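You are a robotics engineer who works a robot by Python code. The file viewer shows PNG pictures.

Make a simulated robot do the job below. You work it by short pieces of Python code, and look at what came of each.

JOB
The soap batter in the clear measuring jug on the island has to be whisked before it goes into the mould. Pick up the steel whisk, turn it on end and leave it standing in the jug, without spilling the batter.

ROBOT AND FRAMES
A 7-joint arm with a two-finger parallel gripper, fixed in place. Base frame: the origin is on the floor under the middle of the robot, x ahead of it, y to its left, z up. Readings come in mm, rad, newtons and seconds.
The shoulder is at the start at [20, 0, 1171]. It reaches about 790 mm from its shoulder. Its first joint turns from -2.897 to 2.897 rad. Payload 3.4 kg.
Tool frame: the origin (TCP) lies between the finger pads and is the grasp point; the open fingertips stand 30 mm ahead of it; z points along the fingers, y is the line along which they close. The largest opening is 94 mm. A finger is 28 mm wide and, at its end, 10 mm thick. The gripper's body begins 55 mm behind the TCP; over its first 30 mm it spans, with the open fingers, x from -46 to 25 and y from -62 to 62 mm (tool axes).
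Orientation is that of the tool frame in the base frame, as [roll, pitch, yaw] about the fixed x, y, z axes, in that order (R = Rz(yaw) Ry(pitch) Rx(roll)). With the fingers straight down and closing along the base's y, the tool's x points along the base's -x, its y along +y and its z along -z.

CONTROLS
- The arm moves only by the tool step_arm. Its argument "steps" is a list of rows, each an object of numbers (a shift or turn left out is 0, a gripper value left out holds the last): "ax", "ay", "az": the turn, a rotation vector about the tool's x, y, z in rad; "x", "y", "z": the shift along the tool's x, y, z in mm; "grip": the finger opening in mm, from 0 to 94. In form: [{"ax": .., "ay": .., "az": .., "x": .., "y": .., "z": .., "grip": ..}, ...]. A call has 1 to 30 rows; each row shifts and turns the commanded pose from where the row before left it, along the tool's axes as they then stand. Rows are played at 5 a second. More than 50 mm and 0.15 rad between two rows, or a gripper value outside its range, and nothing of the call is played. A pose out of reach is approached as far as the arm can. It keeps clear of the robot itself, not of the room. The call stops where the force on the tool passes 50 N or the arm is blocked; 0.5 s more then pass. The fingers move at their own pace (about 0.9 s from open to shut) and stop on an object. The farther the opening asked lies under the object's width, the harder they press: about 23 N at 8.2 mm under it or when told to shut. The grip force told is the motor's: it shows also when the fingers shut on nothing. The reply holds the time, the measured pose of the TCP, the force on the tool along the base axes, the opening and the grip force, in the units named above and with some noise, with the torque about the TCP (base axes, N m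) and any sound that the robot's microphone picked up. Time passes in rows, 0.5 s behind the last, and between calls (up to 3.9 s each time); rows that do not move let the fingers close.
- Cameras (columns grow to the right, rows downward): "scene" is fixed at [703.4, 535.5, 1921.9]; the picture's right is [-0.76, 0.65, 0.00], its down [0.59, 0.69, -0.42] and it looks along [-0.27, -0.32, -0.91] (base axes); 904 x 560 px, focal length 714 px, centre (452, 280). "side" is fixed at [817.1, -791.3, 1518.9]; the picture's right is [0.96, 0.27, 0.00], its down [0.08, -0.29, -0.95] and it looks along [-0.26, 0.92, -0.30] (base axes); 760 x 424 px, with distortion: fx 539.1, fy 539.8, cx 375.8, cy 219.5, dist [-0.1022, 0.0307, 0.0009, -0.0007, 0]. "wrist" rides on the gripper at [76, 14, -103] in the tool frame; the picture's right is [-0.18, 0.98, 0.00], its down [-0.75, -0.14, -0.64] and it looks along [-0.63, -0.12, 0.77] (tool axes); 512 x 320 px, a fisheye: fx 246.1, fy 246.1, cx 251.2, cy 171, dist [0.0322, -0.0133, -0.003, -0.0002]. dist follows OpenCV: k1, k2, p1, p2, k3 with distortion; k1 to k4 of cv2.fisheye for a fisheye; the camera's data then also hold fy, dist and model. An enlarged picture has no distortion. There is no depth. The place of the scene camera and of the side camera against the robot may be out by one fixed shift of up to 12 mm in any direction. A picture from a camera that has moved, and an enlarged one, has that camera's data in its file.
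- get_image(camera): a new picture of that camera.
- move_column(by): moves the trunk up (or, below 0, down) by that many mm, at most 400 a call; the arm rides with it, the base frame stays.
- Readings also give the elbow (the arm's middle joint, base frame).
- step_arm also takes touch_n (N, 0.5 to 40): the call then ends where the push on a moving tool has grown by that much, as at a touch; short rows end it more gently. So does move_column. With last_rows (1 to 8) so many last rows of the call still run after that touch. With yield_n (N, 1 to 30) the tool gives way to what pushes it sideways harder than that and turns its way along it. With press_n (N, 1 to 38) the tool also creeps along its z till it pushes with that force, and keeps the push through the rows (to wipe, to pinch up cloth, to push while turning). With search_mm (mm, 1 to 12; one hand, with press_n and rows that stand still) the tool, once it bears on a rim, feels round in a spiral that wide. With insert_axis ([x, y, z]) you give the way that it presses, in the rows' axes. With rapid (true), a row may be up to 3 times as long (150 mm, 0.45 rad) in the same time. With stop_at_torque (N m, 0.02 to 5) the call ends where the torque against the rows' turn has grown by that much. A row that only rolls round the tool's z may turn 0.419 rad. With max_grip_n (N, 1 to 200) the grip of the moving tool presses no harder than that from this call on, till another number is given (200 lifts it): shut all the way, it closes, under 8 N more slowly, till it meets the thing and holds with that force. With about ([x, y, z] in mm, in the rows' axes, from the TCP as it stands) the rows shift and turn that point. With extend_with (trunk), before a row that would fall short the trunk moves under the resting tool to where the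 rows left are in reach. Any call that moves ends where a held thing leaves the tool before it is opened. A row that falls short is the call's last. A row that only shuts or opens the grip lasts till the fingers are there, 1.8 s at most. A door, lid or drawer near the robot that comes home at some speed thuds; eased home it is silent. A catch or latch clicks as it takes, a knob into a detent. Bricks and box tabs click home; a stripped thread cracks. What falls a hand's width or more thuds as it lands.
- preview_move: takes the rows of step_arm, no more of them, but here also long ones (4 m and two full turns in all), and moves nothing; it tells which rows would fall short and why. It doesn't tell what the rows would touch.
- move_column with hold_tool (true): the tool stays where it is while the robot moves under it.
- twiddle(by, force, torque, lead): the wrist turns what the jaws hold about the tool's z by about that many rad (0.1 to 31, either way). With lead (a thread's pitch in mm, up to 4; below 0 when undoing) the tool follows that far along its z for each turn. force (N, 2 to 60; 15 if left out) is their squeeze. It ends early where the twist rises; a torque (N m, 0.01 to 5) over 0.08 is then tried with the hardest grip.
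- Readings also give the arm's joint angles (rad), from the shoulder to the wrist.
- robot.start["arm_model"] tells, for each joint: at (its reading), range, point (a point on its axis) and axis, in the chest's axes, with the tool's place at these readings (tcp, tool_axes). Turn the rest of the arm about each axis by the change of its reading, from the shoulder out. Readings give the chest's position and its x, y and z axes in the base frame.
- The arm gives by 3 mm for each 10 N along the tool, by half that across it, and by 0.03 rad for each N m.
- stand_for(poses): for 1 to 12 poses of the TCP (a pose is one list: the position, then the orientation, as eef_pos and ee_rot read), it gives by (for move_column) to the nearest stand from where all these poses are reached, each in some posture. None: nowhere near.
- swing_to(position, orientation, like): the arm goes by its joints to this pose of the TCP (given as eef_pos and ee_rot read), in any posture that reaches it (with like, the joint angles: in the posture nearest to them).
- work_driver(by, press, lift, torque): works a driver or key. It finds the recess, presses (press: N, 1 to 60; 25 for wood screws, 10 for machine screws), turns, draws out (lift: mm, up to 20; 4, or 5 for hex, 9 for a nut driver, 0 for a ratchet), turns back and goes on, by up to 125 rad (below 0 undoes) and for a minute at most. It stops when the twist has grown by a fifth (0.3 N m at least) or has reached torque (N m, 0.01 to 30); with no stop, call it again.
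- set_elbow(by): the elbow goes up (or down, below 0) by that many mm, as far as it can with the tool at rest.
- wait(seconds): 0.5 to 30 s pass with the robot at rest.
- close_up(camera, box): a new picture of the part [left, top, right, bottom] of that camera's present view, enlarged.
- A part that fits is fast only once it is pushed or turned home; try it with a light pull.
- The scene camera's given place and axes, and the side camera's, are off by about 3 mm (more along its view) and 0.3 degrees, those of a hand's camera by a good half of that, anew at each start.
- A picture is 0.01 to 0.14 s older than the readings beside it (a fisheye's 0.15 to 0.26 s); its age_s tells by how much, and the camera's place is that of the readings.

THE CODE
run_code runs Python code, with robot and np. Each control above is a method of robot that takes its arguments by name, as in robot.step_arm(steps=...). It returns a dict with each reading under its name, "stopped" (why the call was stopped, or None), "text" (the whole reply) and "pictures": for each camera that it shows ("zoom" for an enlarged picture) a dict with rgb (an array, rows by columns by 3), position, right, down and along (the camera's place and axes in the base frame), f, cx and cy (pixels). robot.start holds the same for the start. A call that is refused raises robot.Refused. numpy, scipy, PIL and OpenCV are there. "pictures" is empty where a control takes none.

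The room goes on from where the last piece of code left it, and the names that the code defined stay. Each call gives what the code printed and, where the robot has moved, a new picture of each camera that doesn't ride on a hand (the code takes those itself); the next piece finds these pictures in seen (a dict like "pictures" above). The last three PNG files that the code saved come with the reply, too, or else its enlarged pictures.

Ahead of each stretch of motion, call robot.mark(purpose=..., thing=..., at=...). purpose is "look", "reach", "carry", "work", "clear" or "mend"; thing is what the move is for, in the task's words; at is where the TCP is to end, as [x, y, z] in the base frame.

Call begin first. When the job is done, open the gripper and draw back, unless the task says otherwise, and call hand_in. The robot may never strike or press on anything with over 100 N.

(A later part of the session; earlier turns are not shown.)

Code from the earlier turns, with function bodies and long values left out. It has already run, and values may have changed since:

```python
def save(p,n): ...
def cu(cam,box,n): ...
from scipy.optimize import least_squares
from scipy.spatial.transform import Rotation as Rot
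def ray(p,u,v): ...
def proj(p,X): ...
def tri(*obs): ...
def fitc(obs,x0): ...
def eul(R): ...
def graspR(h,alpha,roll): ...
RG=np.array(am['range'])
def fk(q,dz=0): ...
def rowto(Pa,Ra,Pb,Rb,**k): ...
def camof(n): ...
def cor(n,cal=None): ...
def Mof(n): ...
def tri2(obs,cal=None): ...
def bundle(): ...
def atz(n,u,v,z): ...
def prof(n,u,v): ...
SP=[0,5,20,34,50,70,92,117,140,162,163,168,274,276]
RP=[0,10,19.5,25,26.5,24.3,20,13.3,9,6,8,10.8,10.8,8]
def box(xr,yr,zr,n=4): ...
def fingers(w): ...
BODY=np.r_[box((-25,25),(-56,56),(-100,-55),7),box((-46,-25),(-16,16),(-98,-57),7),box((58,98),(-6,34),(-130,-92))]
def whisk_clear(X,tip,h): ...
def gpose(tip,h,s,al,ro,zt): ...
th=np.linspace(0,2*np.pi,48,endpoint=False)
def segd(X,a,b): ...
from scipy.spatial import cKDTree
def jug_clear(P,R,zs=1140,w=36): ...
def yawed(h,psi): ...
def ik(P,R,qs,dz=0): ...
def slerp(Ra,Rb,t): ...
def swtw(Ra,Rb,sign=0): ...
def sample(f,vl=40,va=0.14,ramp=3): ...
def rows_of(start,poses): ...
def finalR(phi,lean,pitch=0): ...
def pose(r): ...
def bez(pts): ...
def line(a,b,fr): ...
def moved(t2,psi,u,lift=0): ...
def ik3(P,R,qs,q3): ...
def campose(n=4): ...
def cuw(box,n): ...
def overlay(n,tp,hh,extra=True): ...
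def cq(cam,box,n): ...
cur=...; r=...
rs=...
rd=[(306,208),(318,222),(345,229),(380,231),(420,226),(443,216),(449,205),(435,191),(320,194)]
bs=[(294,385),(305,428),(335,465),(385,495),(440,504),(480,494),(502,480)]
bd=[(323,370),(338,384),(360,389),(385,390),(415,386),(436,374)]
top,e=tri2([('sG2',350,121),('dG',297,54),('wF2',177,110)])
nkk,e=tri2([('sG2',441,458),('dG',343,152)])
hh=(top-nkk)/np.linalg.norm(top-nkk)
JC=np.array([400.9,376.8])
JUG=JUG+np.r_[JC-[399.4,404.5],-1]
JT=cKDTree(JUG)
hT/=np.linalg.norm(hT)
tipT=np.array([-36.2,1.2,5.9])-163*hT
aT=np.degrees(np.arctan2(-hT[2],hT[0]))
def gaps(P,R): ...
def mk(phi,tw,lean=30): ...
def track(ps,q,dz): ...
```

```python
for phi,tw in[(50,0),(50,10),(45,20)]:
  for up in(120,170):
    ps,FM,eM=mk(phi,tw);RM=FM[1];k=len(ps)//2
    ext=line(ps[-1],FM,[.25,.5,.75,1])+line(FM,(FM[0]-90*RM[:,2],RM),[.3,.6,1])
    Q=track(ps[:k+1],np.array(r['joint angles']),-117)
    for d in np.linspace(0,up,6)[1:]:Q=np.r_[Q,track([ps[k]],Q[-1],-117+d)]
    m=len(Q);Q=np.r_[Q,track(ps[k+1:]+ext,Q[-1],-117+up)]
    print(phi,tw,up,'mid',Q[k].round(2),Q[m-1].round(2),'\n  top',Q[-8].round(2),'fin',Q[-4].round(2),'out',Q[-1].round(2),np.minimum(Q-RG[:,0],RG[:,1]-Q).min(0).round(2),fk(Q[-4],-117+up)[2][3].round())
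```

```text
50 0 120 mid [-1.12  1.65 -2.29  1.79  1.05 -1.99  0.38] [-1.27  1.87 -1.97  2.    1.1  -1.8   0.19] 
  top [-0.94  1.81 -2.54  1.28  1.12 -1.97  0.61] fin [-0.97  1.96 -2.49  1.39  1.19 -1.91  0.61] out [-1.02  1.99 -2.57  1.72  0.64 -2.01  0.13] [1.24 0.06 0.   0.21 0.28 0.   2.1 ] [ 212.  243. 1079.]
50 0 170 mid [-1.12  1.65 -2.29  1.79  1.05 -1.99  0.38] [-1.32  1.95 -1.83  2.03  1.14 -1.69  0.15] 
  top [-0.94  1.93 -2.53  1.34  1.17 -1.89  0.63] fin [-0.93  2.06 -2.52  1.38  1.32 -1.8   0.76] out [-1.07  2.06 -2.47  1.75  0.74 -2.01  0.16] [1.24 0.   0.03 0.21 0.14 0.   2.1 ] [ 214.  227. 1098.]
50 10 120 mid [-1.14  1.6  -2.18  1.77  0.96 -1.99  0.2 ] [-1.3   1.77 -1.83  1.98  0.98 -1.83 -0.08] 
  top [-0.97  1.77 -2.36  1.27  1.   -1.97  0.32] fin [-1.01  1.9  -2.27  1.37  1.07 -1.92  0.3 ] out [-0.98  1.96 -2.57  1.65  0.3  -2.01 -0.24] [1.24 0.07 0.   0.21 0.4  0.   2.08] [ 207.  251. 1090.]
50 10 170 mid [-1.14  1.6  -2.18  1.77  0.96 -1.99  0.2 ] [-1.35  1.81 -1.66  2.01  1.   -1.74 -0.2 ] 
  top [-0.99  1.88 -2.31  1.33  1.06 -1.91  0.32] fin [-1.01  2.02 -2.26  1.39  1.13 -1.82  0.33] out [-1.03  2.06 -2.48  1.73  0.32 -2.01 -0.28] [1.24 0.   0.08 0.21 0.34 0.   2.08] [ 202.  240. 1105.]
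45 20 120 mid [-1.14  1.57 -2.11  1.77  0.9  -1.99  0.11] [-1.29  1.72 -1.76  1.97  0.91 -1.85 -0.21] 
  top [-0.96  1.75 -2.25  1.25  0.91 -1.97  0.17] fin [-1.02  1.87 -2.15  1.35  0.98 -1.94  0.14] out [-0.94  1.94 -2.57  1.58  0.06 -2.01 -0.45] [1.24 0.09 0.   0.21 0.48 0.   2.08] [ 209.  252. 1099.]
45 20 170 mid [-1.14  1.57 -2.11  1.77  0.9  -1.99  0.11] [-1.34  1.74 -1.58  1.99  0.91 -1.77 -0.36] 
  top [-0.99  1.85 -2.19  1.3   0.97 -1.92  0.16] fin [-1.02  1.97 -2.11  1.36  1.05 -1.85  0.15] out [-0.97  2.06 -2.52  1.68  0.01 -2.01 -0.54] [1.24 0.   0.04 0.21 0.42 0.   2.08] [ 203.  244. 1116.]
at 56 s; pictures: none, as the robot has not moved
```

```python
def mk(phi,tw,bump=0,lean=30):
    RM=finalR(phi,0,-(lean+aT));hh=RM@hT;RM=Rot.from_rotvec(hh*np.radians(tw)).as_matrix()@RM
    eM=np.array([np.cos(np.radians(phi)),np.sin(np.radians(phi)),0])
    bT=tipT+45*hT;b0=cur[0]+cur[1]@bT;b1=np.r_[JC,1018]-11*eM;fb=bez([b0,np.r_[JC,1028],np.r_[JC,1028],b1]);bb=bez([0,1,.3,0])
    def f(t):
        R=slerp(cur[1],RM,t)@Rot.from_rotvec(hT*np.radians(bump)*float(bb(t))).as_matrix();return fb(t)-R@bT,R
    return sample(f,vl=14,va=0.07,ramp=3),(np.r_[JC,919]-39*eM-RM@tipT,RM),eM
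for phi,tw,bump in[(45,0,-30),(45,0,-50),(35,0,-30),(35,0,-45),(45,-15,-25),(45,-30,0),(45,-30,-15),(30,-15,-20),(25,0,-30)]:
    ps,FM,eM=mk(phi,tw,bump);RM=FM[1]
    ext=line(ps[-1],FM,[.5,1])+[(FM[0]-90*RM[:,2],RM)]
    Q=track(ps+ext,np.array(r['joint angles']),-117)
    print(phi,tw,bump,len(ps),Q[len(ps)-1].round(2),Q[-2].round(2),np.minimum(Q-RG[:,0],RG[:,1]-Q).min(0).round(2),robot.preview_move(steps=rows_of(cur,ps+ext))['text'][:100])
```

```text
45 0 -30 21 [-0.79  1.39 -2.57  0.71  1.47 -2.01  1.11] [-0.83  1.55 -2.57  0.88  1.47 -2.01  1.07] [1.23 0.22 0.   0.2  0.   0.   1.8 ] would fall short: row 10, 11, 12, 13, 14, 15, 16, 17, 18, 19, 20, 21, 22, 23, 24 (row 10: joint 3, 6
45 0 -50 24 [-0.79  1.39 -2.57  0.71  1.47 -2.01  1.11] [-0.83  1.55 -2.57  0.88  1.47 -2.01  1.07] [1.22 0.16 0.   0.2  0.   0.   1.78] would fall short: row 9, 10, 11, 12, 13, 14, 15, 16, 17, 18, 19, 20, 21, 22, 23, 24, 25, 26, 27 (row
35 0 -30 21 [-0.76  1.42 -2.57  0.77  1.47 -2.01  1.2 ] [-0.83  1.6  -2.57  0.98  1.47 -2.01  1.15] [1.22 0.2  0.   0.2  0.   0.   1.69] would fall short: row 10, 11, 12, 13, 14, 15, 16, 17, 18, 19, 20, 21, 22, 23, 24 (row 10: joint 3, 6
35 0 -45 23 [-0.76  1.42 -2.57  0.77  1.47 -2.01  1.2 ] [-0.83  1.6  -2.57  0.98  1.47 -2.01  1.15] [1.22 0.16 0.   0.2  0.   0.   1.69] would fall short: row 9, 10, 11, 12, 13, 14, 15, 16, 17, 18, 19, 20, 21, 22, 23, 24, 25, 26 (row 9: 
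45 -15 -25 21 [-0.8   1.49 -2.57  0.91  1.47 -2.01  1.1 ] [-0.87  1.69 -2.57  1.16  1.47 -2.01  1.06] [1.22 0.2  0.   0.2  0.   0.   1.75] would fall short: row 10, 11, 12, 13, 14, 15, 16, 17, 18, 19, 20, 21, 22, 23, 24 (row 10: joint 3, 6
45 -30 0 21 [-0.84  1.65 -2.57  1.25  1.47 -2.01  1.04] [-0.9   1.83 -2.57  1.45  1.47 -2.01  1.02] [1.23 0.23 0.   0.2  0.   0.   1.95] would fall short: row 10, 11, 12, 13, 14, 15, 16, 17, 18, 19, 20, 21, 22, 23, 24 (row 10: joint 3, 6
45 -30 -15 21 [-0.84  1.65 -2.57  1.25  1.47 -2.01  1.04] [-0.9   1.83 -2.57  1.45  1.47 -2.01  1.02] [1.22 0.2  0.   0.2  0.   0.   1.9 ] would fall short: row 9, 10, 11, 12, 13, 14, 15, 16, 17, 18, 19, 20, 21, 22, 23, 24 (row 9: joint 3,
30 -15 -20 21 [-0.76  1.53 -2.57  0.99  1.47 -2.01  1.22] [-0.85  1.76 -2.57  1.28  1.47 -2.01  1.18] [1.22 0.19 0.   0.2  0.   0.   1.54] would fall short: row 9, 10, 11, 12, 13, 14, 15, 16, 17, 18, 19, 20, 21, 22, 23, 24 (row 9: joint 3,
25 0 -30 21 [-0.74  1.44 -2.57  0.81  1.47 -2.01  1.28] [-0.82  1.65 -2.57  1.08  1.47 -2.01  1.23] [1.22 0.18 0.   0.2  0.   0.   1.57] would fall short: row 9, 10, 11, 12, 13, 14, 15, 16, 17, 18, 19, 20, 21, 22, 23, 24 (row 9: joint 3,
at 56 s; pictures: scene, side
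```

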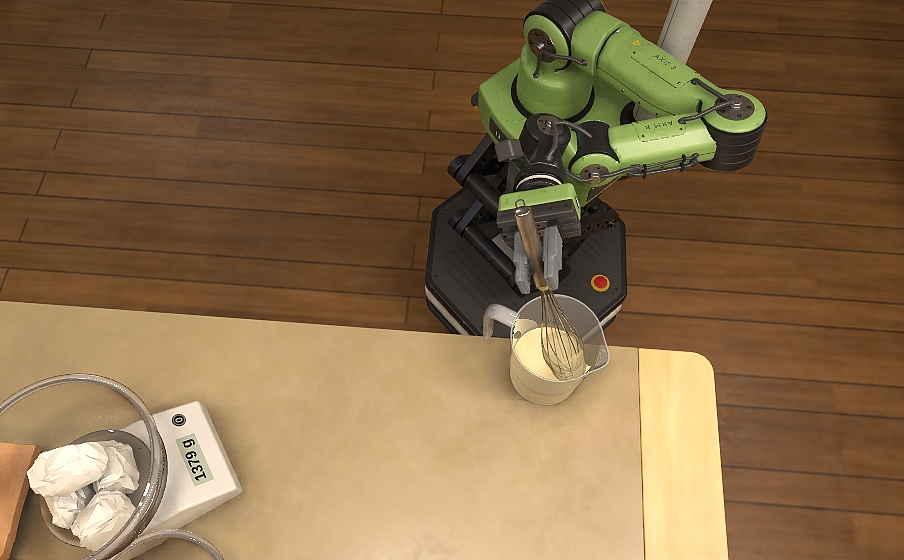

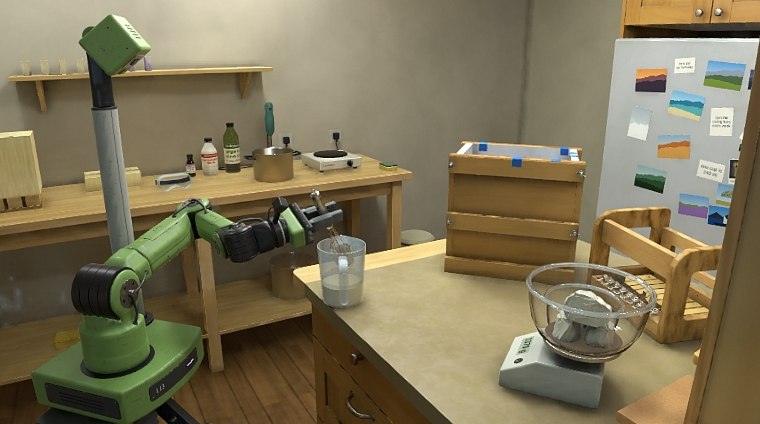

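```python
bT=tipT+45*hT
def ikq3(P,R,qs,q3,dz=-117):
    def res(q):
        p,rr,_=fk(q,dz);return np.r_[p-P,300*Rot.from_matrix(rr.T@R).as_rotvec(),(q[2]-q3)*20,.05*(q-qs)]
    s=least_squares(res,np.clip(qs,RG[:,0]+.001,RG[:,1]-.001),bounds=(RG[:,0],RG[:,1]));return s.x,np.abs(s.fun[:6]).max()
C0=(cur[0]+[0,-11,0],cur[1]);print(gaps(*C0))
q=np.array(r['joint angles']);QS={}
for q3 in np.r_[np.arange(-1.62,-1.4,.04),np.arange(-1.3,-.1,.2)]:
    q,e=ikq3(*C0,q,q3);QS[round(q3,1)]=q;print(q.round(2),round(e,2),fk(q,-117)[2][3].round())
for phi,tw in[(45,0),(45,15),(45,30),(35,15),(30,0)]:
    ps,FM,eM=mk(phi,tw);RM=FM[1]
    ext=line(ps[-1],FM,[.5,1])+[(FM[0]-90*RM[:,2],RM)]
    Q=track(ps+ext,QS[-.7],-117)
    print(phi,tw,Q[len(ps)//2].round(2),Q[len(ps)-1].round(2),Q[-2].round(2),np.minimum(Q-RG[:,0],RG[:,1]-Q).min(0).round(2))
```

```text
([14.3, 17.1], 986.3)
[-1.62  1.35 -1.62  2.39  0.24 -1.56 -1.09] 0.0 [  38.  316. 1126.]
[-1.63  1.31 -1.58  2.39  0.28 -1.56 -1.11] 0.0 [  37.  313. 1138.]
[-1.63  1.27 -1.54  2.39  0.31 -1.55 -1.14] 0.0 [  37.  309. 1150.]
[-1.63  1.22 -1.5   2.39  0.35 -1.55 -1.16] 0.0 [  37.  305. 1162.]
[-1.63  1.18 -1.46  2.39  0.38 -1.55 -1.18] 0.0 [  38.  301. 1173.]
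[-1.62  1.14 -1.42  2.39  0.42 -1.55 -1.2 ] 0.0 [  39.  296. 1184.]
[-1.6   1.02 -1.3   2.4   0.51 -1.54 -1.27] 0.0 [  44.  281. 1214.]
[-1.54  0.86 -1.1   2.4   0.66 -1.53 -1.36] 0.0 [  58.  253. 1253.]
[-1.45  0.73 -0.9   2.4   0.77 -1.52 -1.44] 0.0 [  74.  226. 1280.]
[-1.34  0.64 -0.7   2.4   0.87 -1.51 -1.51] 0.0 [  91.  203. 1297.]
[-1.21  0.58 -0.5   2.41  0.95 -1.5  -1.56] 0.0 [ 106.  182. 1308.]
[-1.07  0.53 -0.3   2.41  1.02 -1.49 -1.61] 0.0 [ 121.  164. 1315.]
45 0 [-1.1   1.66 -2.32  1.78  1.08 -1.99  0.47] [-0.79  1.39 -2.57  0.71  1.47 -2.01  1.11] [-0.83  1.55 -2.57  0.88  1.47 -2.01  1.07] [1.37 0.4  0.   0.2  0.   0.   1.78]
45 15 [-1.13  1.58 -2.14  1.77  0.98 -1.99  0.21] [-0.82  1.45 -2.49  0.88  0.94 -1.95  0.47] [-0.81  1.5  -2.29  0.79  1.47 -2.01  0.85] [1.38 0.46 0.08 0.2  0.   0.   1.77]
45 30 [-1.11  1.54 -2.07  1.7   0.75 -2.01 -0.08] [-0.8   1.43 -2.32  0.81  0.67 -1.94  0.06] [-0.74  1.46 -2.03  0.62  1.42 -2.01  0.63] [1.4  0.49 0.12 0.   0.   0.   1.76]
35 15 [-1.09  1.62 -2.25  1.74  1.03 -1.99  0.39] [-0.81  1.47 -2.57  0.91  1.06 -1.96  0.73] [-0.82  1.54 -2.4   0.88  1.47 -2.01  1.01] [1.38 0.44 0.   0.2  0.   0.   1.79]
30 0 [-1.04  1.71 -2.48  1.79  1.12 -2.01  0.72] [-0.75  1.43 -2.57  0.79  1.47 -2.01  1.24] [-0.82  1.62 -2.57  1.03  1.47 -2.01  1.19] [1.36 0.34 0.   0.2  0.   0.   1.63]
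at 56 s; pictures: none, as the robot has not moved
```

```python
def mk(phi,tw,yaw=-25,pit=0,lean=30):
    RM=finalR(phi,0,-(lean+aT));hh=RM@hT;RM=Rot.from_rotvec(hh*np.radians(tw)).as_matrix()@RM
    eM=np.array([np.cos(np.radians(phi)),np.sin(np.radians(phi)),0])
    b0=cur[0]+cur[1]@bT;b1=np.r_[JC,1018]-11*eM;fb=bez([b0,np.r_[JC+[5,10],1026],np.r_[JC,1028],b1])
    R1=finalR(44+yaw,21,10.5+pit)
    def f(t):
        q=[cur[1],R1,R1,RM]
        while len(q)>1:q=[slerp(a,b,t) for a,b in zip(q,q[1:])]
        return fb(t)-q[0]@bT,q[0]
    return sample(f,vl=16,va=0.08,ramp=3),(np.r_[JC,919]-39*eM-RM@tipT,RM),eM
for phi,tw,yaw,pit in[(20,0,-25,0),(20,0,-35,0),(20,0,-30,5),(10,10,-25,0),(10,10,-35,3),(0,15,-30,0),(30,0,-30,0),(30,10,-30,0),(40,0,-30,0),(20,20,-30,0)]:
    ps,FM,eM=mk(phi,tw,yaw,pit);RM=FM[1]
    ext=line(ps[-1],FM,[.5,1])+line(FM,(FM[0]-90*RM[:,2],RM),[.5,1])
    print(phi,tw,yaw,pit,len(ps),min(min(gaps(*p)[0]) for p in ps[3:]),min(JT.query(BODY@R.T+P)[0].min().round() for P,R in ps),robot.preview_move(steps=rows_of(cur,ps+ext))['text'][:200])
```

```text
20 0 -25 0 20 8.6 59.0 every row is in reach
20 0 -35 0 22 7.0 59.0 every row is in reach
20 0 -30 5 22 7.1 59.0 would fall short: row 5 (row 5: the arm would meet the robot's body; short by 3.0 mm and 0.035 rad; another posture of the arm reaches the last pose; with extend_with the robot looks for a place from 
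10 10 -25 0 20 8.4 59.0 every row is in reach
10 10 -35 3 22 6.8 59.0 every row is in reach
0 15 -30 0 21 7.4 59.0 every row is in reach
30 0 -30 0 22 7.5 59.0 every row is in reach
30 10 -30 0 22 7.5 59.0 every row is in reach
40 0 -30 0 22 7.6 59.0 every row is in reach
20 20 -30 0 21 7.6 59.0 every row is in reach
at 56 s; pictures: scene, side
```

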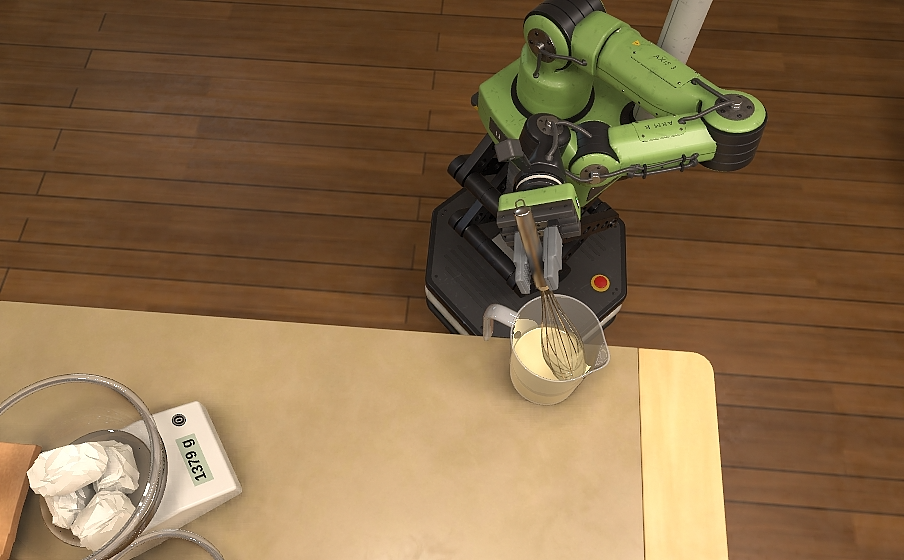

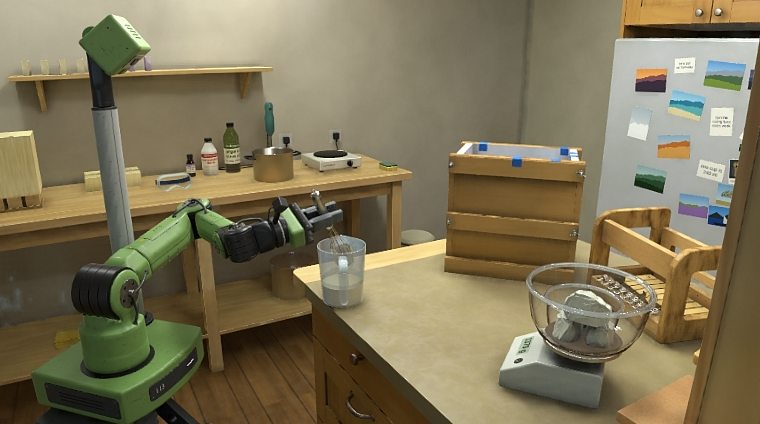

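```python
phi=30;RM=finalR(phi,0,-(30+aT));eM=np.array([np.cos(np.radians(phi)),np.sin(np.radians(phi)),0])
b0=cur[0]+cur[1]@bT;b1=np.r_[JC,1018]-9*eM;c=np.r_[JC+[2,4],1027];fb=bez([b0,c,c,c,c,c,c,b1]);R1=finalR(16,21,10)
def f(t):
    q=[cur[1],R1,R1,RM]
    while len(q)>1:q=[slerp(a,b,t) for a,b in zip(q,q[1:])]
    return fb(t)-q[0]@bT,q[0]
ps=sample(f,vl=13,va=0.065,ramp=3);FM=(np.r_[JC,919]-39*eM-RM@tipT,RM)
print(len(ps),[min(gaps(*p)[0]) for p in ps])
pv=robot.preview_move(steps=rows_of(cur,ps+line(ps[-1],FM,[.5,1])+line(FM,(FM[0]-90*RM[:,2],RM),[.5,1])))['text'];print(pv);assert pv.startswith('every')
robot.mark(purpose='mend',thing='steel whisk',at=[float(v) for v in FM[0]])
r=robot.step_arm(steps=rows_of(cur,ps));print(r['text']);cur=pose(r);print(cur[0]-ps[-1][0],Rot.from_matrix(RM.T@cur[1]).as_rotvec(),gaps(*cur))
cu('scene',[455,270,650,420],'sH');cu('side',[285,175,420,318],'dH');cuw([110,0,400,260],'wH')
overlay('sH',cur[0]+cur[1]@tipT,cur[1]@hT);overlay('dH',cur[0]+cur[1]@tipT,cur[1]@hT)
```

```text
25 [4.5, 6.6, 9.4, 12.4, 14.8, 16.6, 18.2, 19.9, 20.8, 21.8, 22.9, 23.4, 24.0, 24.6, 25.2, 25.6, 25.5, 24.9, 23.9, 22.6, 20.5, 18.2, 16.5, 15.3, 14.4]
every row is in reach
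time: 61.2
eef_pos: [464.6, 412.4, 1150.8]
ee_rot: [3.141, -0.759, 0.522]
force: [0.3, -0.1, -1.1]
wrist_torque: [-0.02, -0.01, 0.0]
gripper_width: 22.8
grip_force: 22.9
joint angles: [-1.007, 0.613, -0.384, 1.11, -0.058, 0.703, -2.833]
elbow: [143.6, 171.5, 1297.9]
joints allow a turn about the tool's z of: [6.283, -1.396]
trunk travel left (down, up): [-173.0, 213.0]
chest position: [1.3, 1.4, 1053.5]
chest axes: [[1.0, 0.0, -0.0013], [0.0, 1.0, -0.002], [0.0013, 0.002, 1.0]]
[ 1.697 -1.583  1.48 ] [-0.002  0.003  0.001] ([15.5, 20.6], 979.7)
sH (560, 904, 3) {'position': array([ 703.4,  535.5, 1921.9]), 'right': array([-0.761,  0.649,  0.   ]), 'down': array([ 0.588,  0.69 , -0.423]), 'along': array([-0.275, -0.322, -0.906]), 'f': 2664.6, 'cx': 76.8, 'cy': 37.3, 'age_s': 0.052}
dH (422, 760, 3) {'position': array([ 817.1, -791.3, 1518.9]), 'right': array([0.962, 0.274, 0.   ]), 'down': array([ 0.082, -0.287, -0.954]), 'along': array([-0.262,  0.918, -0.299]), 'f': 1583.5, 'cx': 448.8, 'cy': 130.9, 'age_s': 0.036}
wH (512, 512, 3) {'position': array([ 457.5,  393.5, 1276.9]), 'right': array([ 0.373, -0.919, -0.126]), 'down': array([-0.928, -0.37 , -0.054]), 'along': array([ 0.003,  0.137, -0.991]), 'f': 315.9, 'cx': 246.7, 'cy': 340.3, 'age_s': 0.165}
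at 61 s; pictures: scene, side, wH.png, sH.png, dH.png
```

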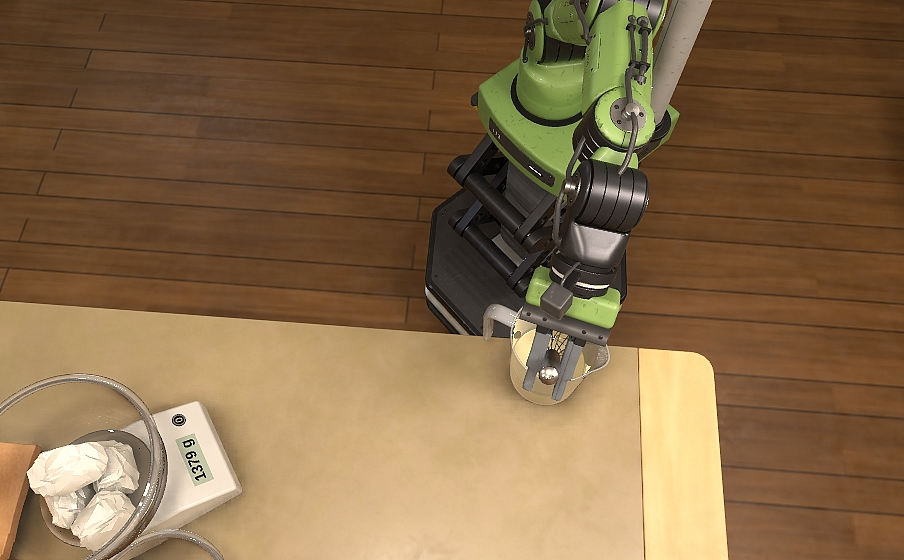

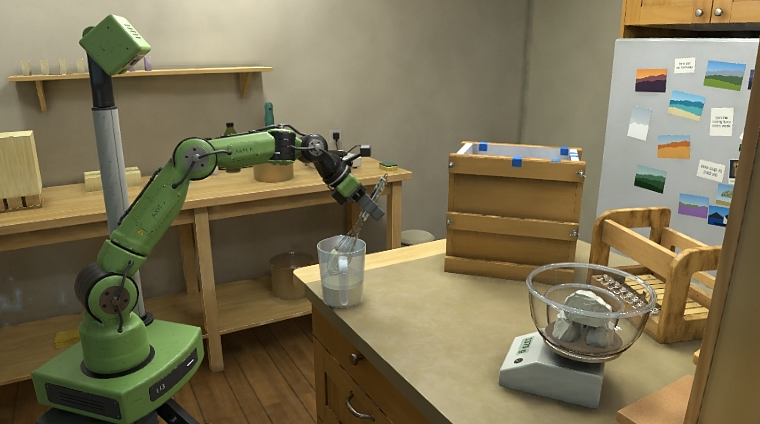

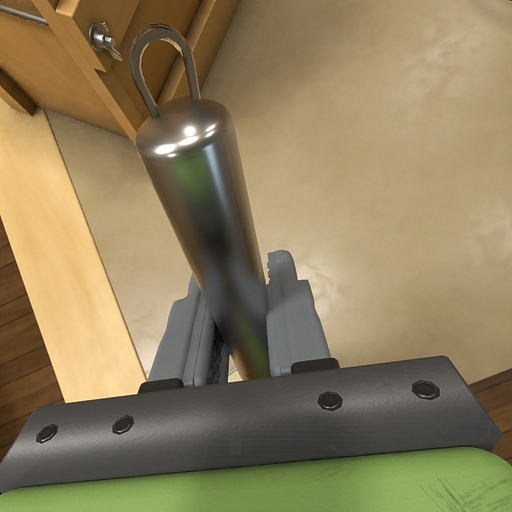

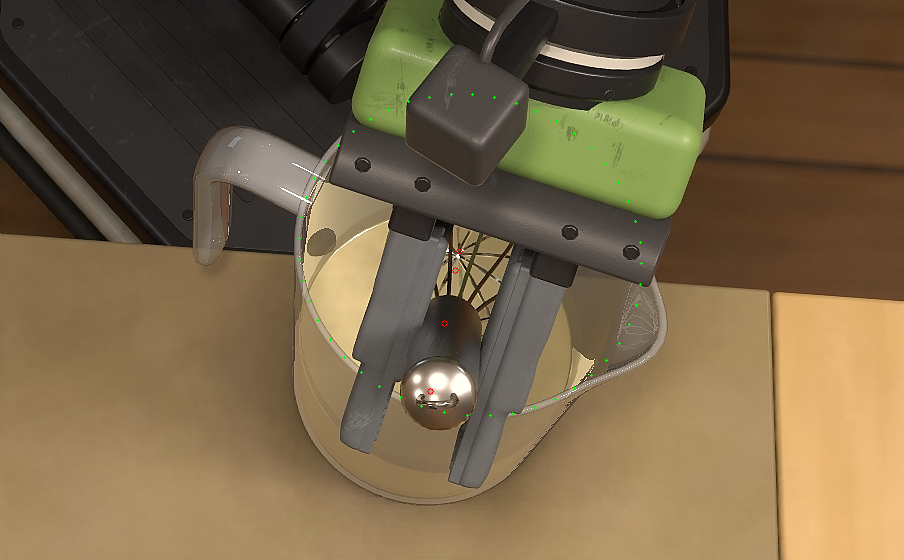

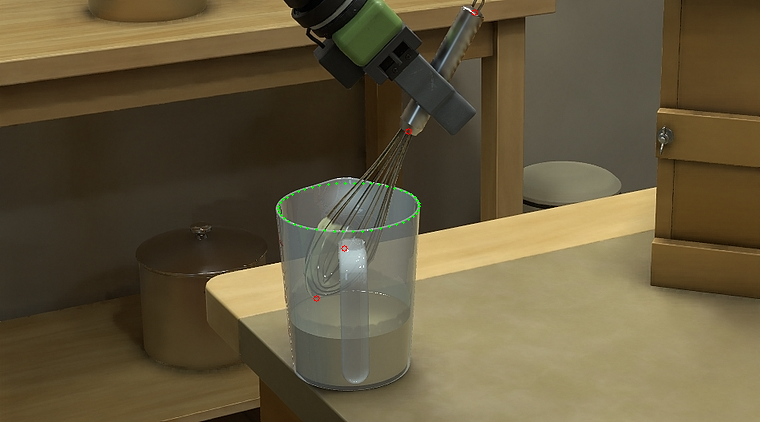

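```python
cur=(ps[-1][0]+[.3,0,1.0],cur[1]);tp=cur[0]+cur[1]@tipT
tb=np.r_[JC,926]-40*eM
fp=bez([tp,tp+(tb-tp)*[.7,.7,.4],tb+[0,0,14],tb])
pts=[fp(t) for t in np.linspace(0,1,19)[1:]]+[tb-[0,0,1.1*k] for k in range(1,10)]
rows=rows_of(cur,[(p-cur[1]@tipT,cur[1]) for p in pts])
pv=robot.preview_move(steps=rows)['text'];print(pv);assert pv.startswith('every')
robot.mark(purpose='mend',thing='steel whisk',at=[float(v) for v in FM[0]])
r=robot.step_arm(steps=rows,touch_n=1.8);print(r['text']);cur=pose(r)
tp=cur[0]+cur[1]@tipT;hh=cur[1]@hT;print(tp,(tp[:2]-JC)@eM[:2],hh,gaps(*cur))
cu('scene',[455,270,650,420],'sI');cu('side',[305,200,400,312],'dI');cu('side',[335,220,385,262],'dI2')
```

```text
every row is in reach
time: 67.0
eef_pos: [456.4, 408.3, 1090.0]
ee_rot: [-3.14, -0.76, 0.522]
force: [-0.6, 0.2, -0.3]
wrist_torque: [0.07, -0.07, -0.06]
gripper_width: 22.8
grip_force: 23.2
joint angles: [-1.054, 0.613, -0.398, 1.361, -0.03, 0.461, -2.826]
elbow: [135.6, 176.4, 1295.4]
joints allow a turn about the tool's z of: [6.283, -1.047]
trunk travel left (down, up): [-173.0, 213.0]
chest position: [1.4, 1.5, 1053.5]
chest axes: [[1.0, 0.0, -0.0013], [0.0, 1.0, -0.0021], [0.0013, 0.0021, 1.0]]
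stopped in row 27: the force on the tool changed by as much as was asked; the commanded pose now lies on the row's line, as far along as the tool got
[367.565 355.913 919.306] -39.3126242732349 [0.431 0.247 0.868] ([3.1, 2.7], 918.8)
sI (560, 904, 3) {'position': array([ 703.4,  535.5, 1921.9]), 'right': array([-0.761,  0.649,  0.   ]), 'down': array([ 0.588,  0.69 , -0.423]), 'along': array([-0.275, -0.322, -0.906]), 'f': 2664.6, 'cx': 76.8, 'cy': 37.3, 'age_s': 0.05}
dI (422, 760, 3) {'position': array([ 817.1, -791.3, 1518.9]), 'right': array([0.962, 0.274, 0.   ]), 'down': array([ 0.082, -0.287, -0.954]), 'along': array([-0.262,  0.918, -0.299]), 'f': 2023.7, 'cx': 467.8, 'cy': 73.2, 'age_s': 0.034}
dI2 (422, 760, 3) {'position': array([ 817.1, -791.3, 1518.9]), 'right': array([0.962, 0.274, 0.   ]), 'down': array([ 0.082, -0.287, -0.954]), 'along': array([-0.262,  0.918, -0.299]), 'f': 5420.9, 'cx': 539.1, 'cy': -5.4, 'age_s': 0.034}
at 67 s; pictures: scene, side, sI.png, dI.png, dI2.png
```

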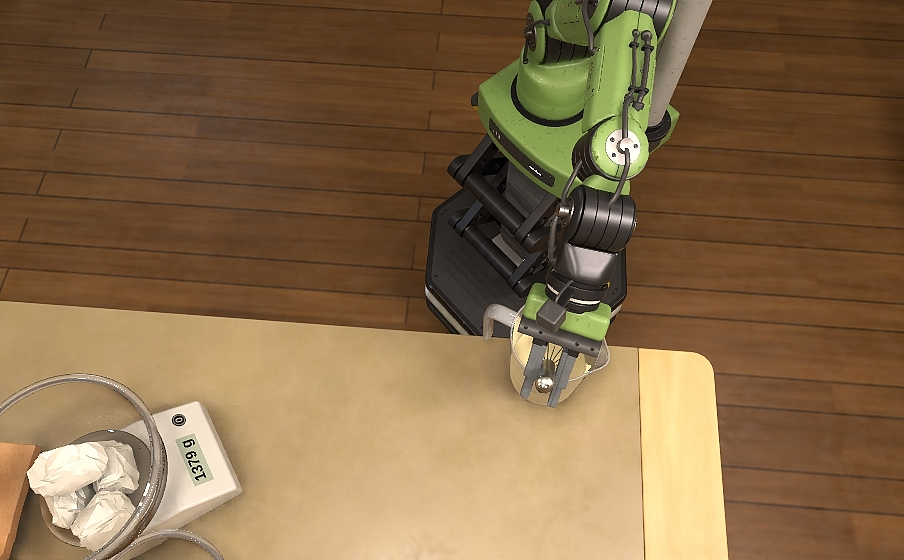

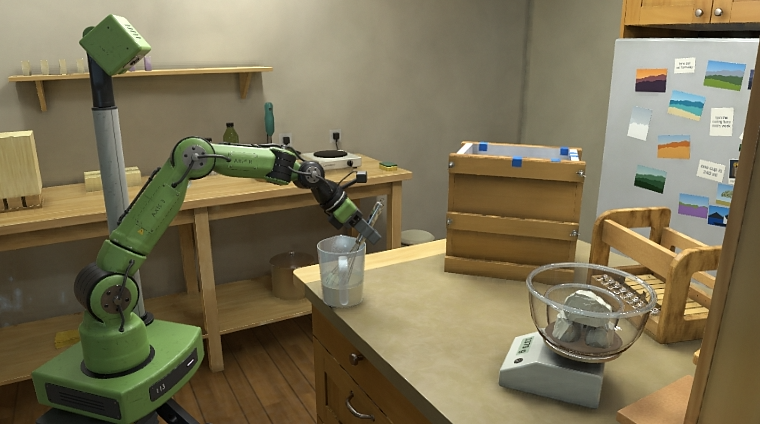

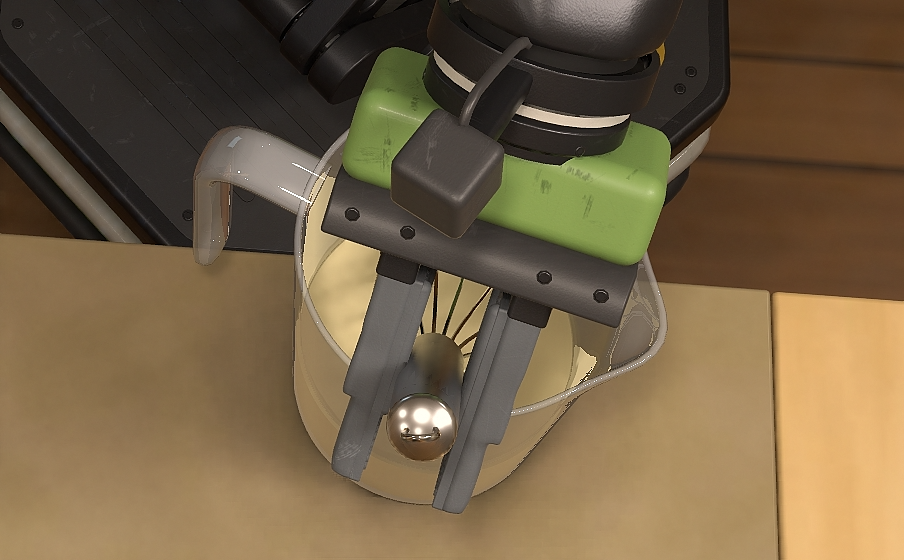

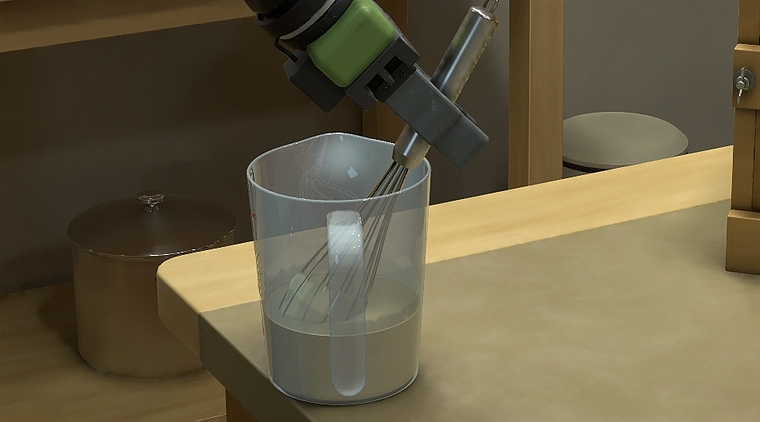

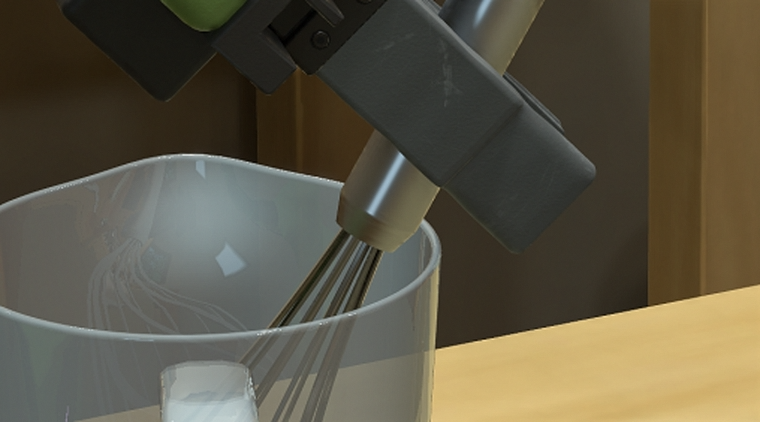

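```python
axl=np.cross([0,0,1],eM);tp=cur[0]+cur[1]@tipT
def f(t):
    R=Rot.from_rotvec(axl*np.radians(1.7)*t).as_matrix()@cur[1];return tp-2.2*t*eM-R@tipT,R
ps=[f(t) for t in np.linspace(0,1,7)[1:]]
robot.mark(purpose='mend',thing='steel whisk',at=[float(v) for v in ps[-1][0]])
r=robot.step_arm(steps=rows_of(cur,ps),touch_n=1.3);print(r['text']);cur=pose(r);print(gaps(*cur))
cu('scene',[455,270,650,420],'sJ');cu('side',[305,200,400,312],'dJ');cu('side',[335,220,385,262],'dJ2')
```

```text
time: 68.0
eef_pos: [456.6, 410.0, 1089.2]
ee_rot: [3.139, -0.751, 0.522]
force: [0.1, 0.2, 0.3]
wrist_torque: [0.06, -0.04, -0.02]
gripper_width: 22.8
grip_force: 23.3
joint angles: [-1.051, 0.618, -0.396, 1.344, -0.035, 0.482, -2.826]
elbow: [136.9, 178.2, 1298.4]
joints allow a turn about the tool's z of: [6.283, -1.047]
trunk travel left (down, up): [-173.0, 213.0]
chest position: [1.4, 1.5, 1053.5]
chest axes: [[1.0, 0.0, -0.0014], [0.0, 1.0, -0.0021], [0.0014, 0.0021, 1.0]]
stopped in row 2: the force on the tool changed by as much as was asked; the commanded pose now lies on the row's line, as far along as the tool got
([2.7, 1.0], 918.9)
sJ (560, 904, 3) {'position': array([ 703.4,  535.5, 1921.9]), 'right': array([-0.761,  0.649,  0.   ]), 'down': array([ 0.588,  0.69 , -0.423]), 'along': array([-0.275, -0.322, -0.906]), 'f': 2664.6, 'cx': 76.8, 'cy': 37.3, 'age_s': 0.046}
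dJ (422, 760, 3) {'position': array([ 817.1, -791.3, 1518.9]), 'right': array([0.962, 0.274, 0.   ]), 'down': array([ 0.082, -0.287, -0.954]), 'along': array([-0.262,  0.918, -0.299]), 'f': 2023.7, 'cx': 467.8, 'cy': 73.2, 'age_s': 0.03}
dJ2 (422, 760, 3) {'position': array([ 817.1, -791.3, 1518.9]), 'right': array([0.962, 0.274, 0.   ]), 'down': array([ 0.082, -0.287, -0.954]), 'along': array([-0.262,  0.918, -0.299]), 'f': 5420.9, 'cx': 539.1, 'cy': -5.4, 'age_s': 0.03}
at 68 s; pictures: scene, side, sJ.png, dJ.png, dJ2.png
```

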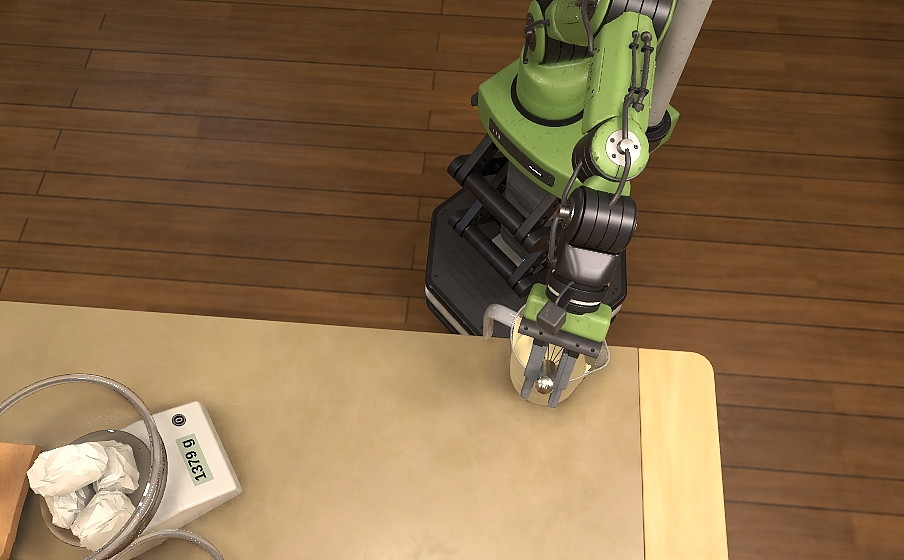

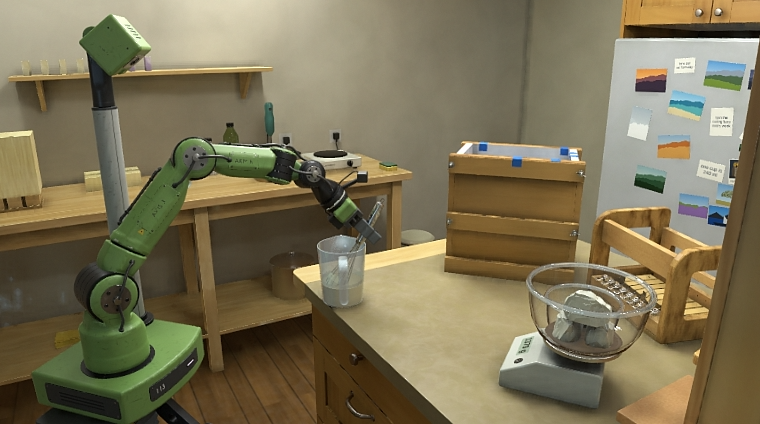

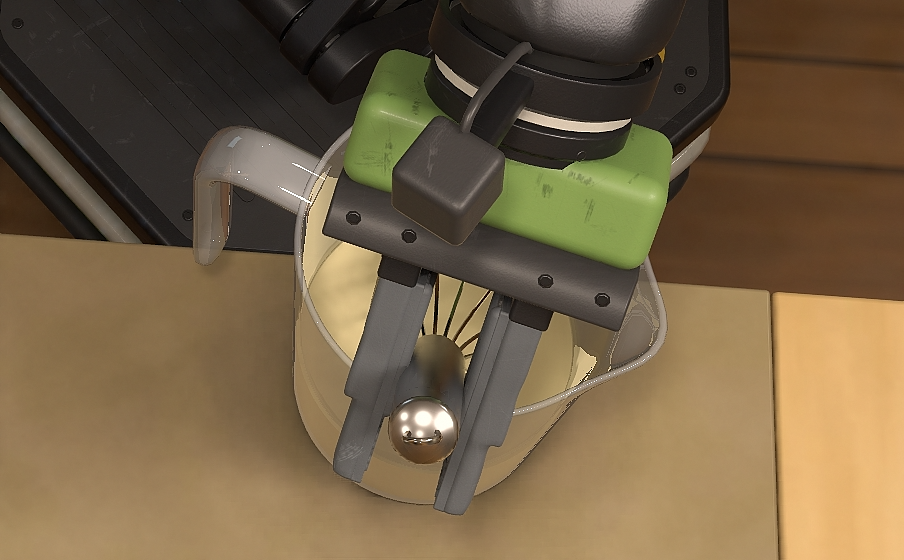

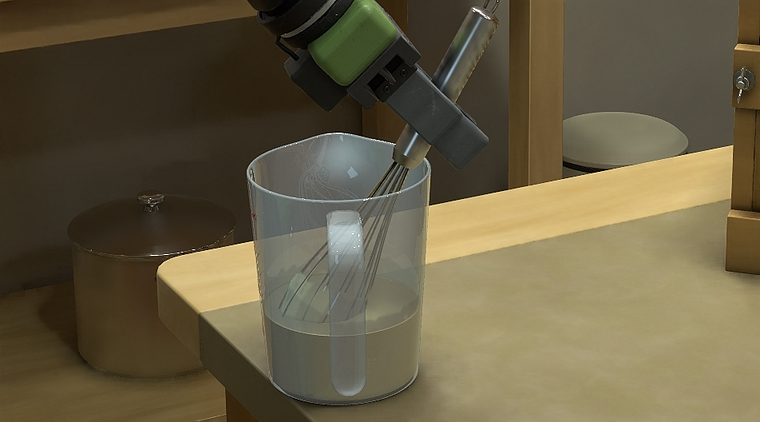

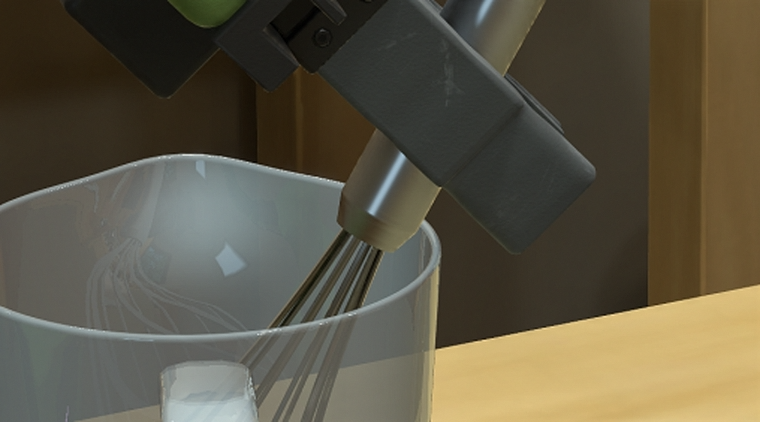

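```python
tp=cur[0]+cur[1]@tipT
def f(t):
    R=Rot.from_rotvec(axl*np.radians(1.15)*t).as_matrix()@cur[1];return tp+[0,0,.2*t]-R@tipT,R
ps=[f(t) for t in np.linspace(0,1,11)[1:]]
robot.mark(purpose='mend',thing='steel whisk',at=[float(v) for v in ps[-1][0]])
r=robot.step_arm(steps=rows_of(cur,ps),touch_n=1.7);print(r['text']);cur=pose(r);print(gaps(*cur))
cu('scene',[455,270,650,420],'sK');cu('side',[305,200,400,312],'dK');cu('side',[335,220,385,262],'dK2')
```

```text
time: 70.2
eef_pos: [458.1, 409.3, 1089.0]
ee_rot: [-3.137, -0.74, 0.519]
force: [-1.4, 0.4, -1.0]
wrist_torque: [0.01, -0.04, 0.02]
gripper_width: 22.8
grip_force: 22.6
joint angles: [-1.04, 0.628, -0.393, 1.325, -0.044, 0.499, -2.822]
elbow: [137.8, 180.6, 1295.2]
joints allow a turn about the tool's z of: [6.283, -1.047]
trunk travel left (down, up): [-173.0, 213.0]
chest position: [1.3, 1.5, 1053.5]
chest axes: [[1.0, 0.0, -0.0013], [0.0, 1.0, -0.002], [0.0013, 0.002, 1.0]]
stopped in row 9: the force on the tool changed by as much as was asked; the commanded pose now lies on the row's line, as far along as the tool got
([2.0, 0.3], 919.7)
sK (560, 904, 3) {'position': array([ 703.4,  535.5, 1921.9]), 'right': array([-0.761,  0.649,  0.   ]), 'down': array([ 0.588,  0.69 , -0.423]), 'along': array([-0.275, -0.322, -0.906]), 'f': 2664.6, 'cx': 76.8, 'cy': 37.3, 'age_s': 0.024}
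dK (422, 760, 3) {'position': array([ 817.1, -791.3, 1518.9]), 'right': array([0.962, 0.274, 0.   ]), 'down': array([ 0.082, -0.287, -0.954]), 'along': array([-0.262,  0.918, -0.299]), 'f': 2023.7, 'cx': 467.8, 'cy': 73.2, 'age_s': 0.041}
dK2 (422, 760, 3) {'position': array([ 817.1, -791.3, 1518.9]), 'right': array([0.962, 0.274, 0.   ]), 'down': array([ 0.082, -0.287, -0.954]), 'along': array([-0.262,  0.918, -0.299]), 'f': 5420.9, 'cx': 539.1, 'cy': -5.4, 'age_s': 0.041}
at 70 s; pictures: scene, side, sK.png, dK.png, dK2.png
```

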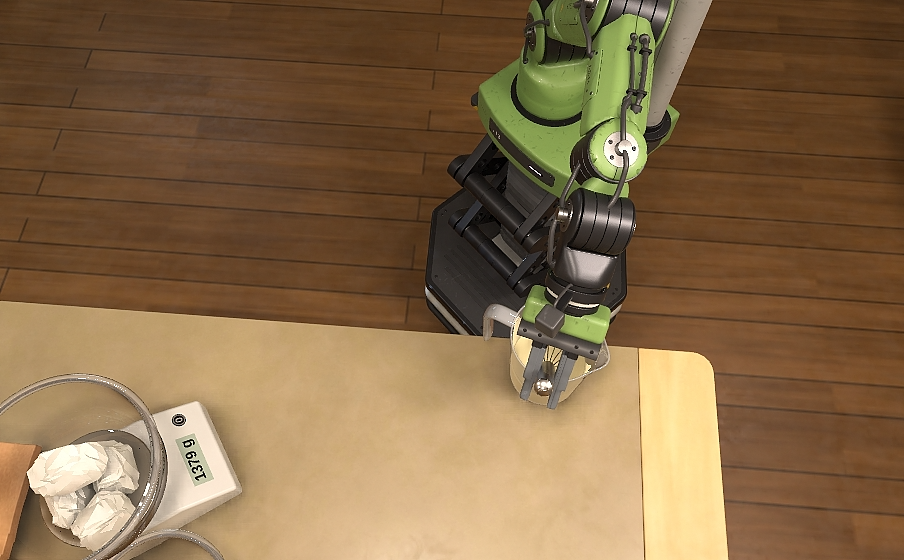

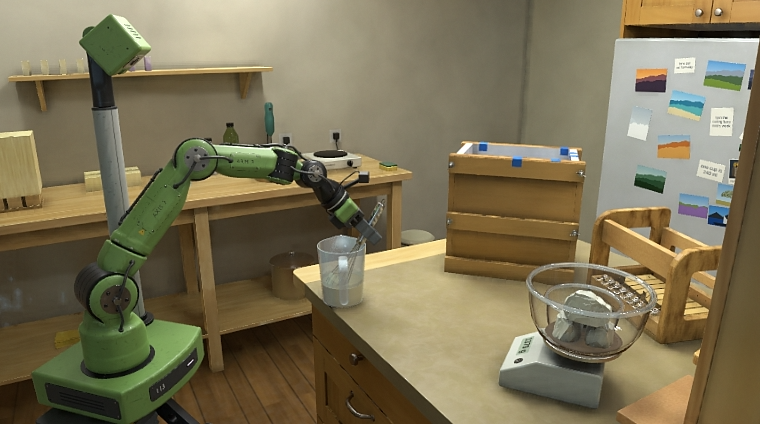

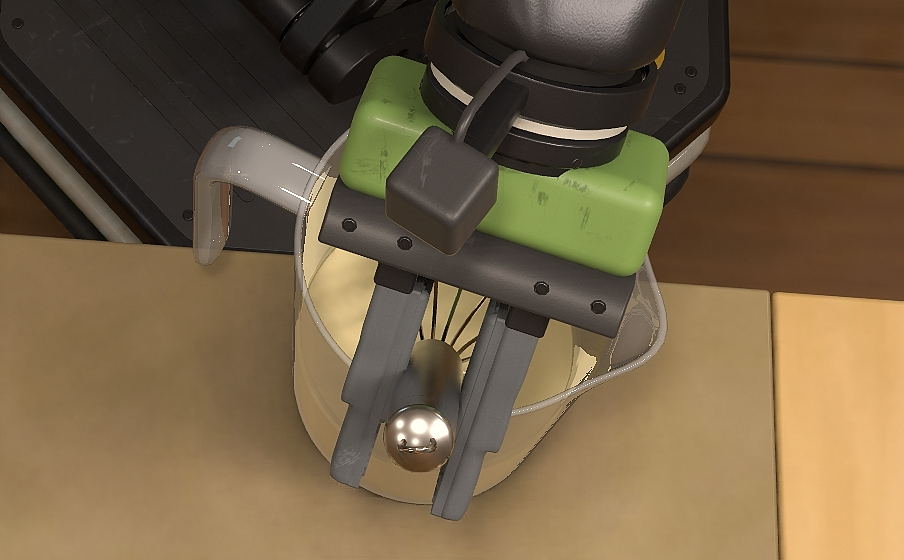

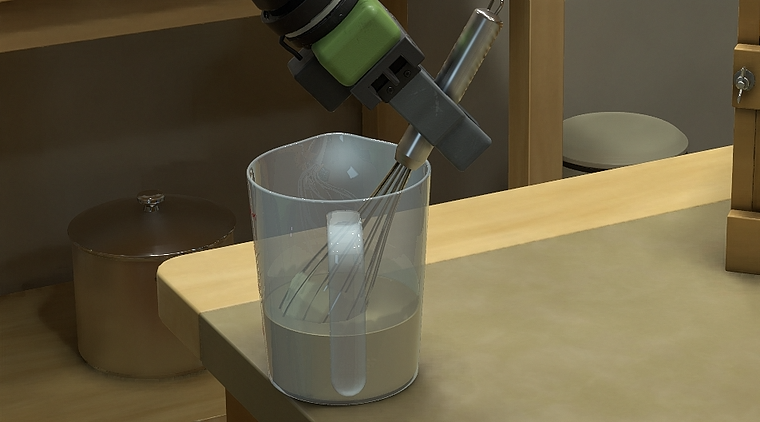

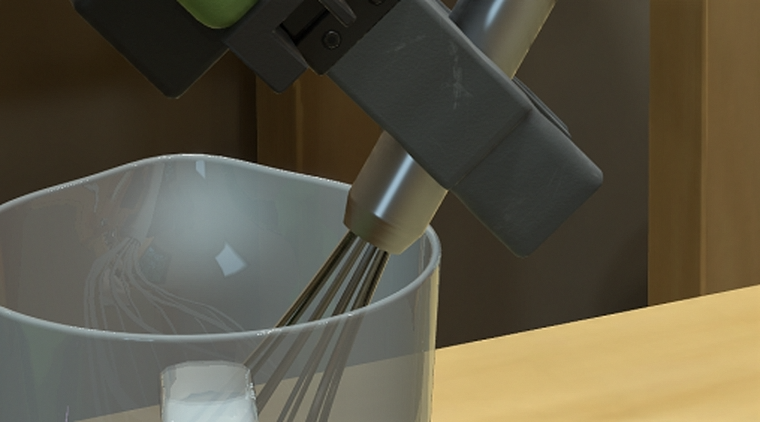

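```python
robot.mark(purpose='clear',thing='steel whisk',at=[float(v) for v in cur[0]])
r=robot.step_arm(steps=[dict(grip=g) for g in(26,31,40)]);print(r['text']);cur=pose(r)
cu('scene',[455,270,650,420],'sL');cu('side',[305,200,400,312],'dL');cuw([110,0,400,260],'wL')
```

```text
time: 71.3
eef_pos: [458.5, 409.6, 1088.3]
ee_rot: [-3.14, -0.738, 0.518]
force: [0.2, 0.6, 0.4]
mean force: [-0.13, -0.02, 0.14]
wrist_torque: [0.01, -0.02, 0.0]
gripper_width: 39.6
grip_force: 0.0
joint angles: [-1.04, 0.63, -0.391, 1.319, -0.044, 0.506, -2.82]
elbow: [141.1, 179.5, 1295.7]
joints allow a turn about the tool's z of: [6.283, -1.047]
trunk travel left (down, up): [-173.0, 213.0]
chest position: [1.3, 1.5, 1053.5]
chest axes: [[1.0, 0.0, -0.0013], [0.0, 1.0, -0.002], [0.0013, 0.002, 1.0]]
sL (560, 904, 3) {'position': array([ 703.4,  535.5, 1921.9]), 'right': array([-0.761,  0.649,  0.   ]), 'down': array([ 0.588,  0.69 , -0.423]), 'along': array([-0.275, -0.322, -0.906]), 'f': 2664.6, 'cx': 76.8, 'cy': 37.3, 'age_s': 0.029}
dL (422, 760, 3) {'position': array([ 817.1, -791.3, 1518.9]), 'right': array([0.962, 0.274, 0.   ]), 'down': array([ 0.082, -0.287, -0.954]), 'along': array([-0.262,  0.918, -0.299]), 'f': 2023.7, 'cx': 467.8, 'cy': 73.2, 'age_s': 0.046}
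wL (512, 512, 3) {'position': array([ 453. ,  391.3, 1215.1]), 'right': array([ 0.369, -0.921, -0.123]), 'down': array([-0.929, -0.368, -0.03 ]), 'along': array([-0.018,  0.126, -0.992]), 'f': 315.9, 'cx': 246.7, 'cy': 340.3, 'age_s': 0.18}
at 72 s; pictures: scene, side, sL.png, dL.png, wL.png
```

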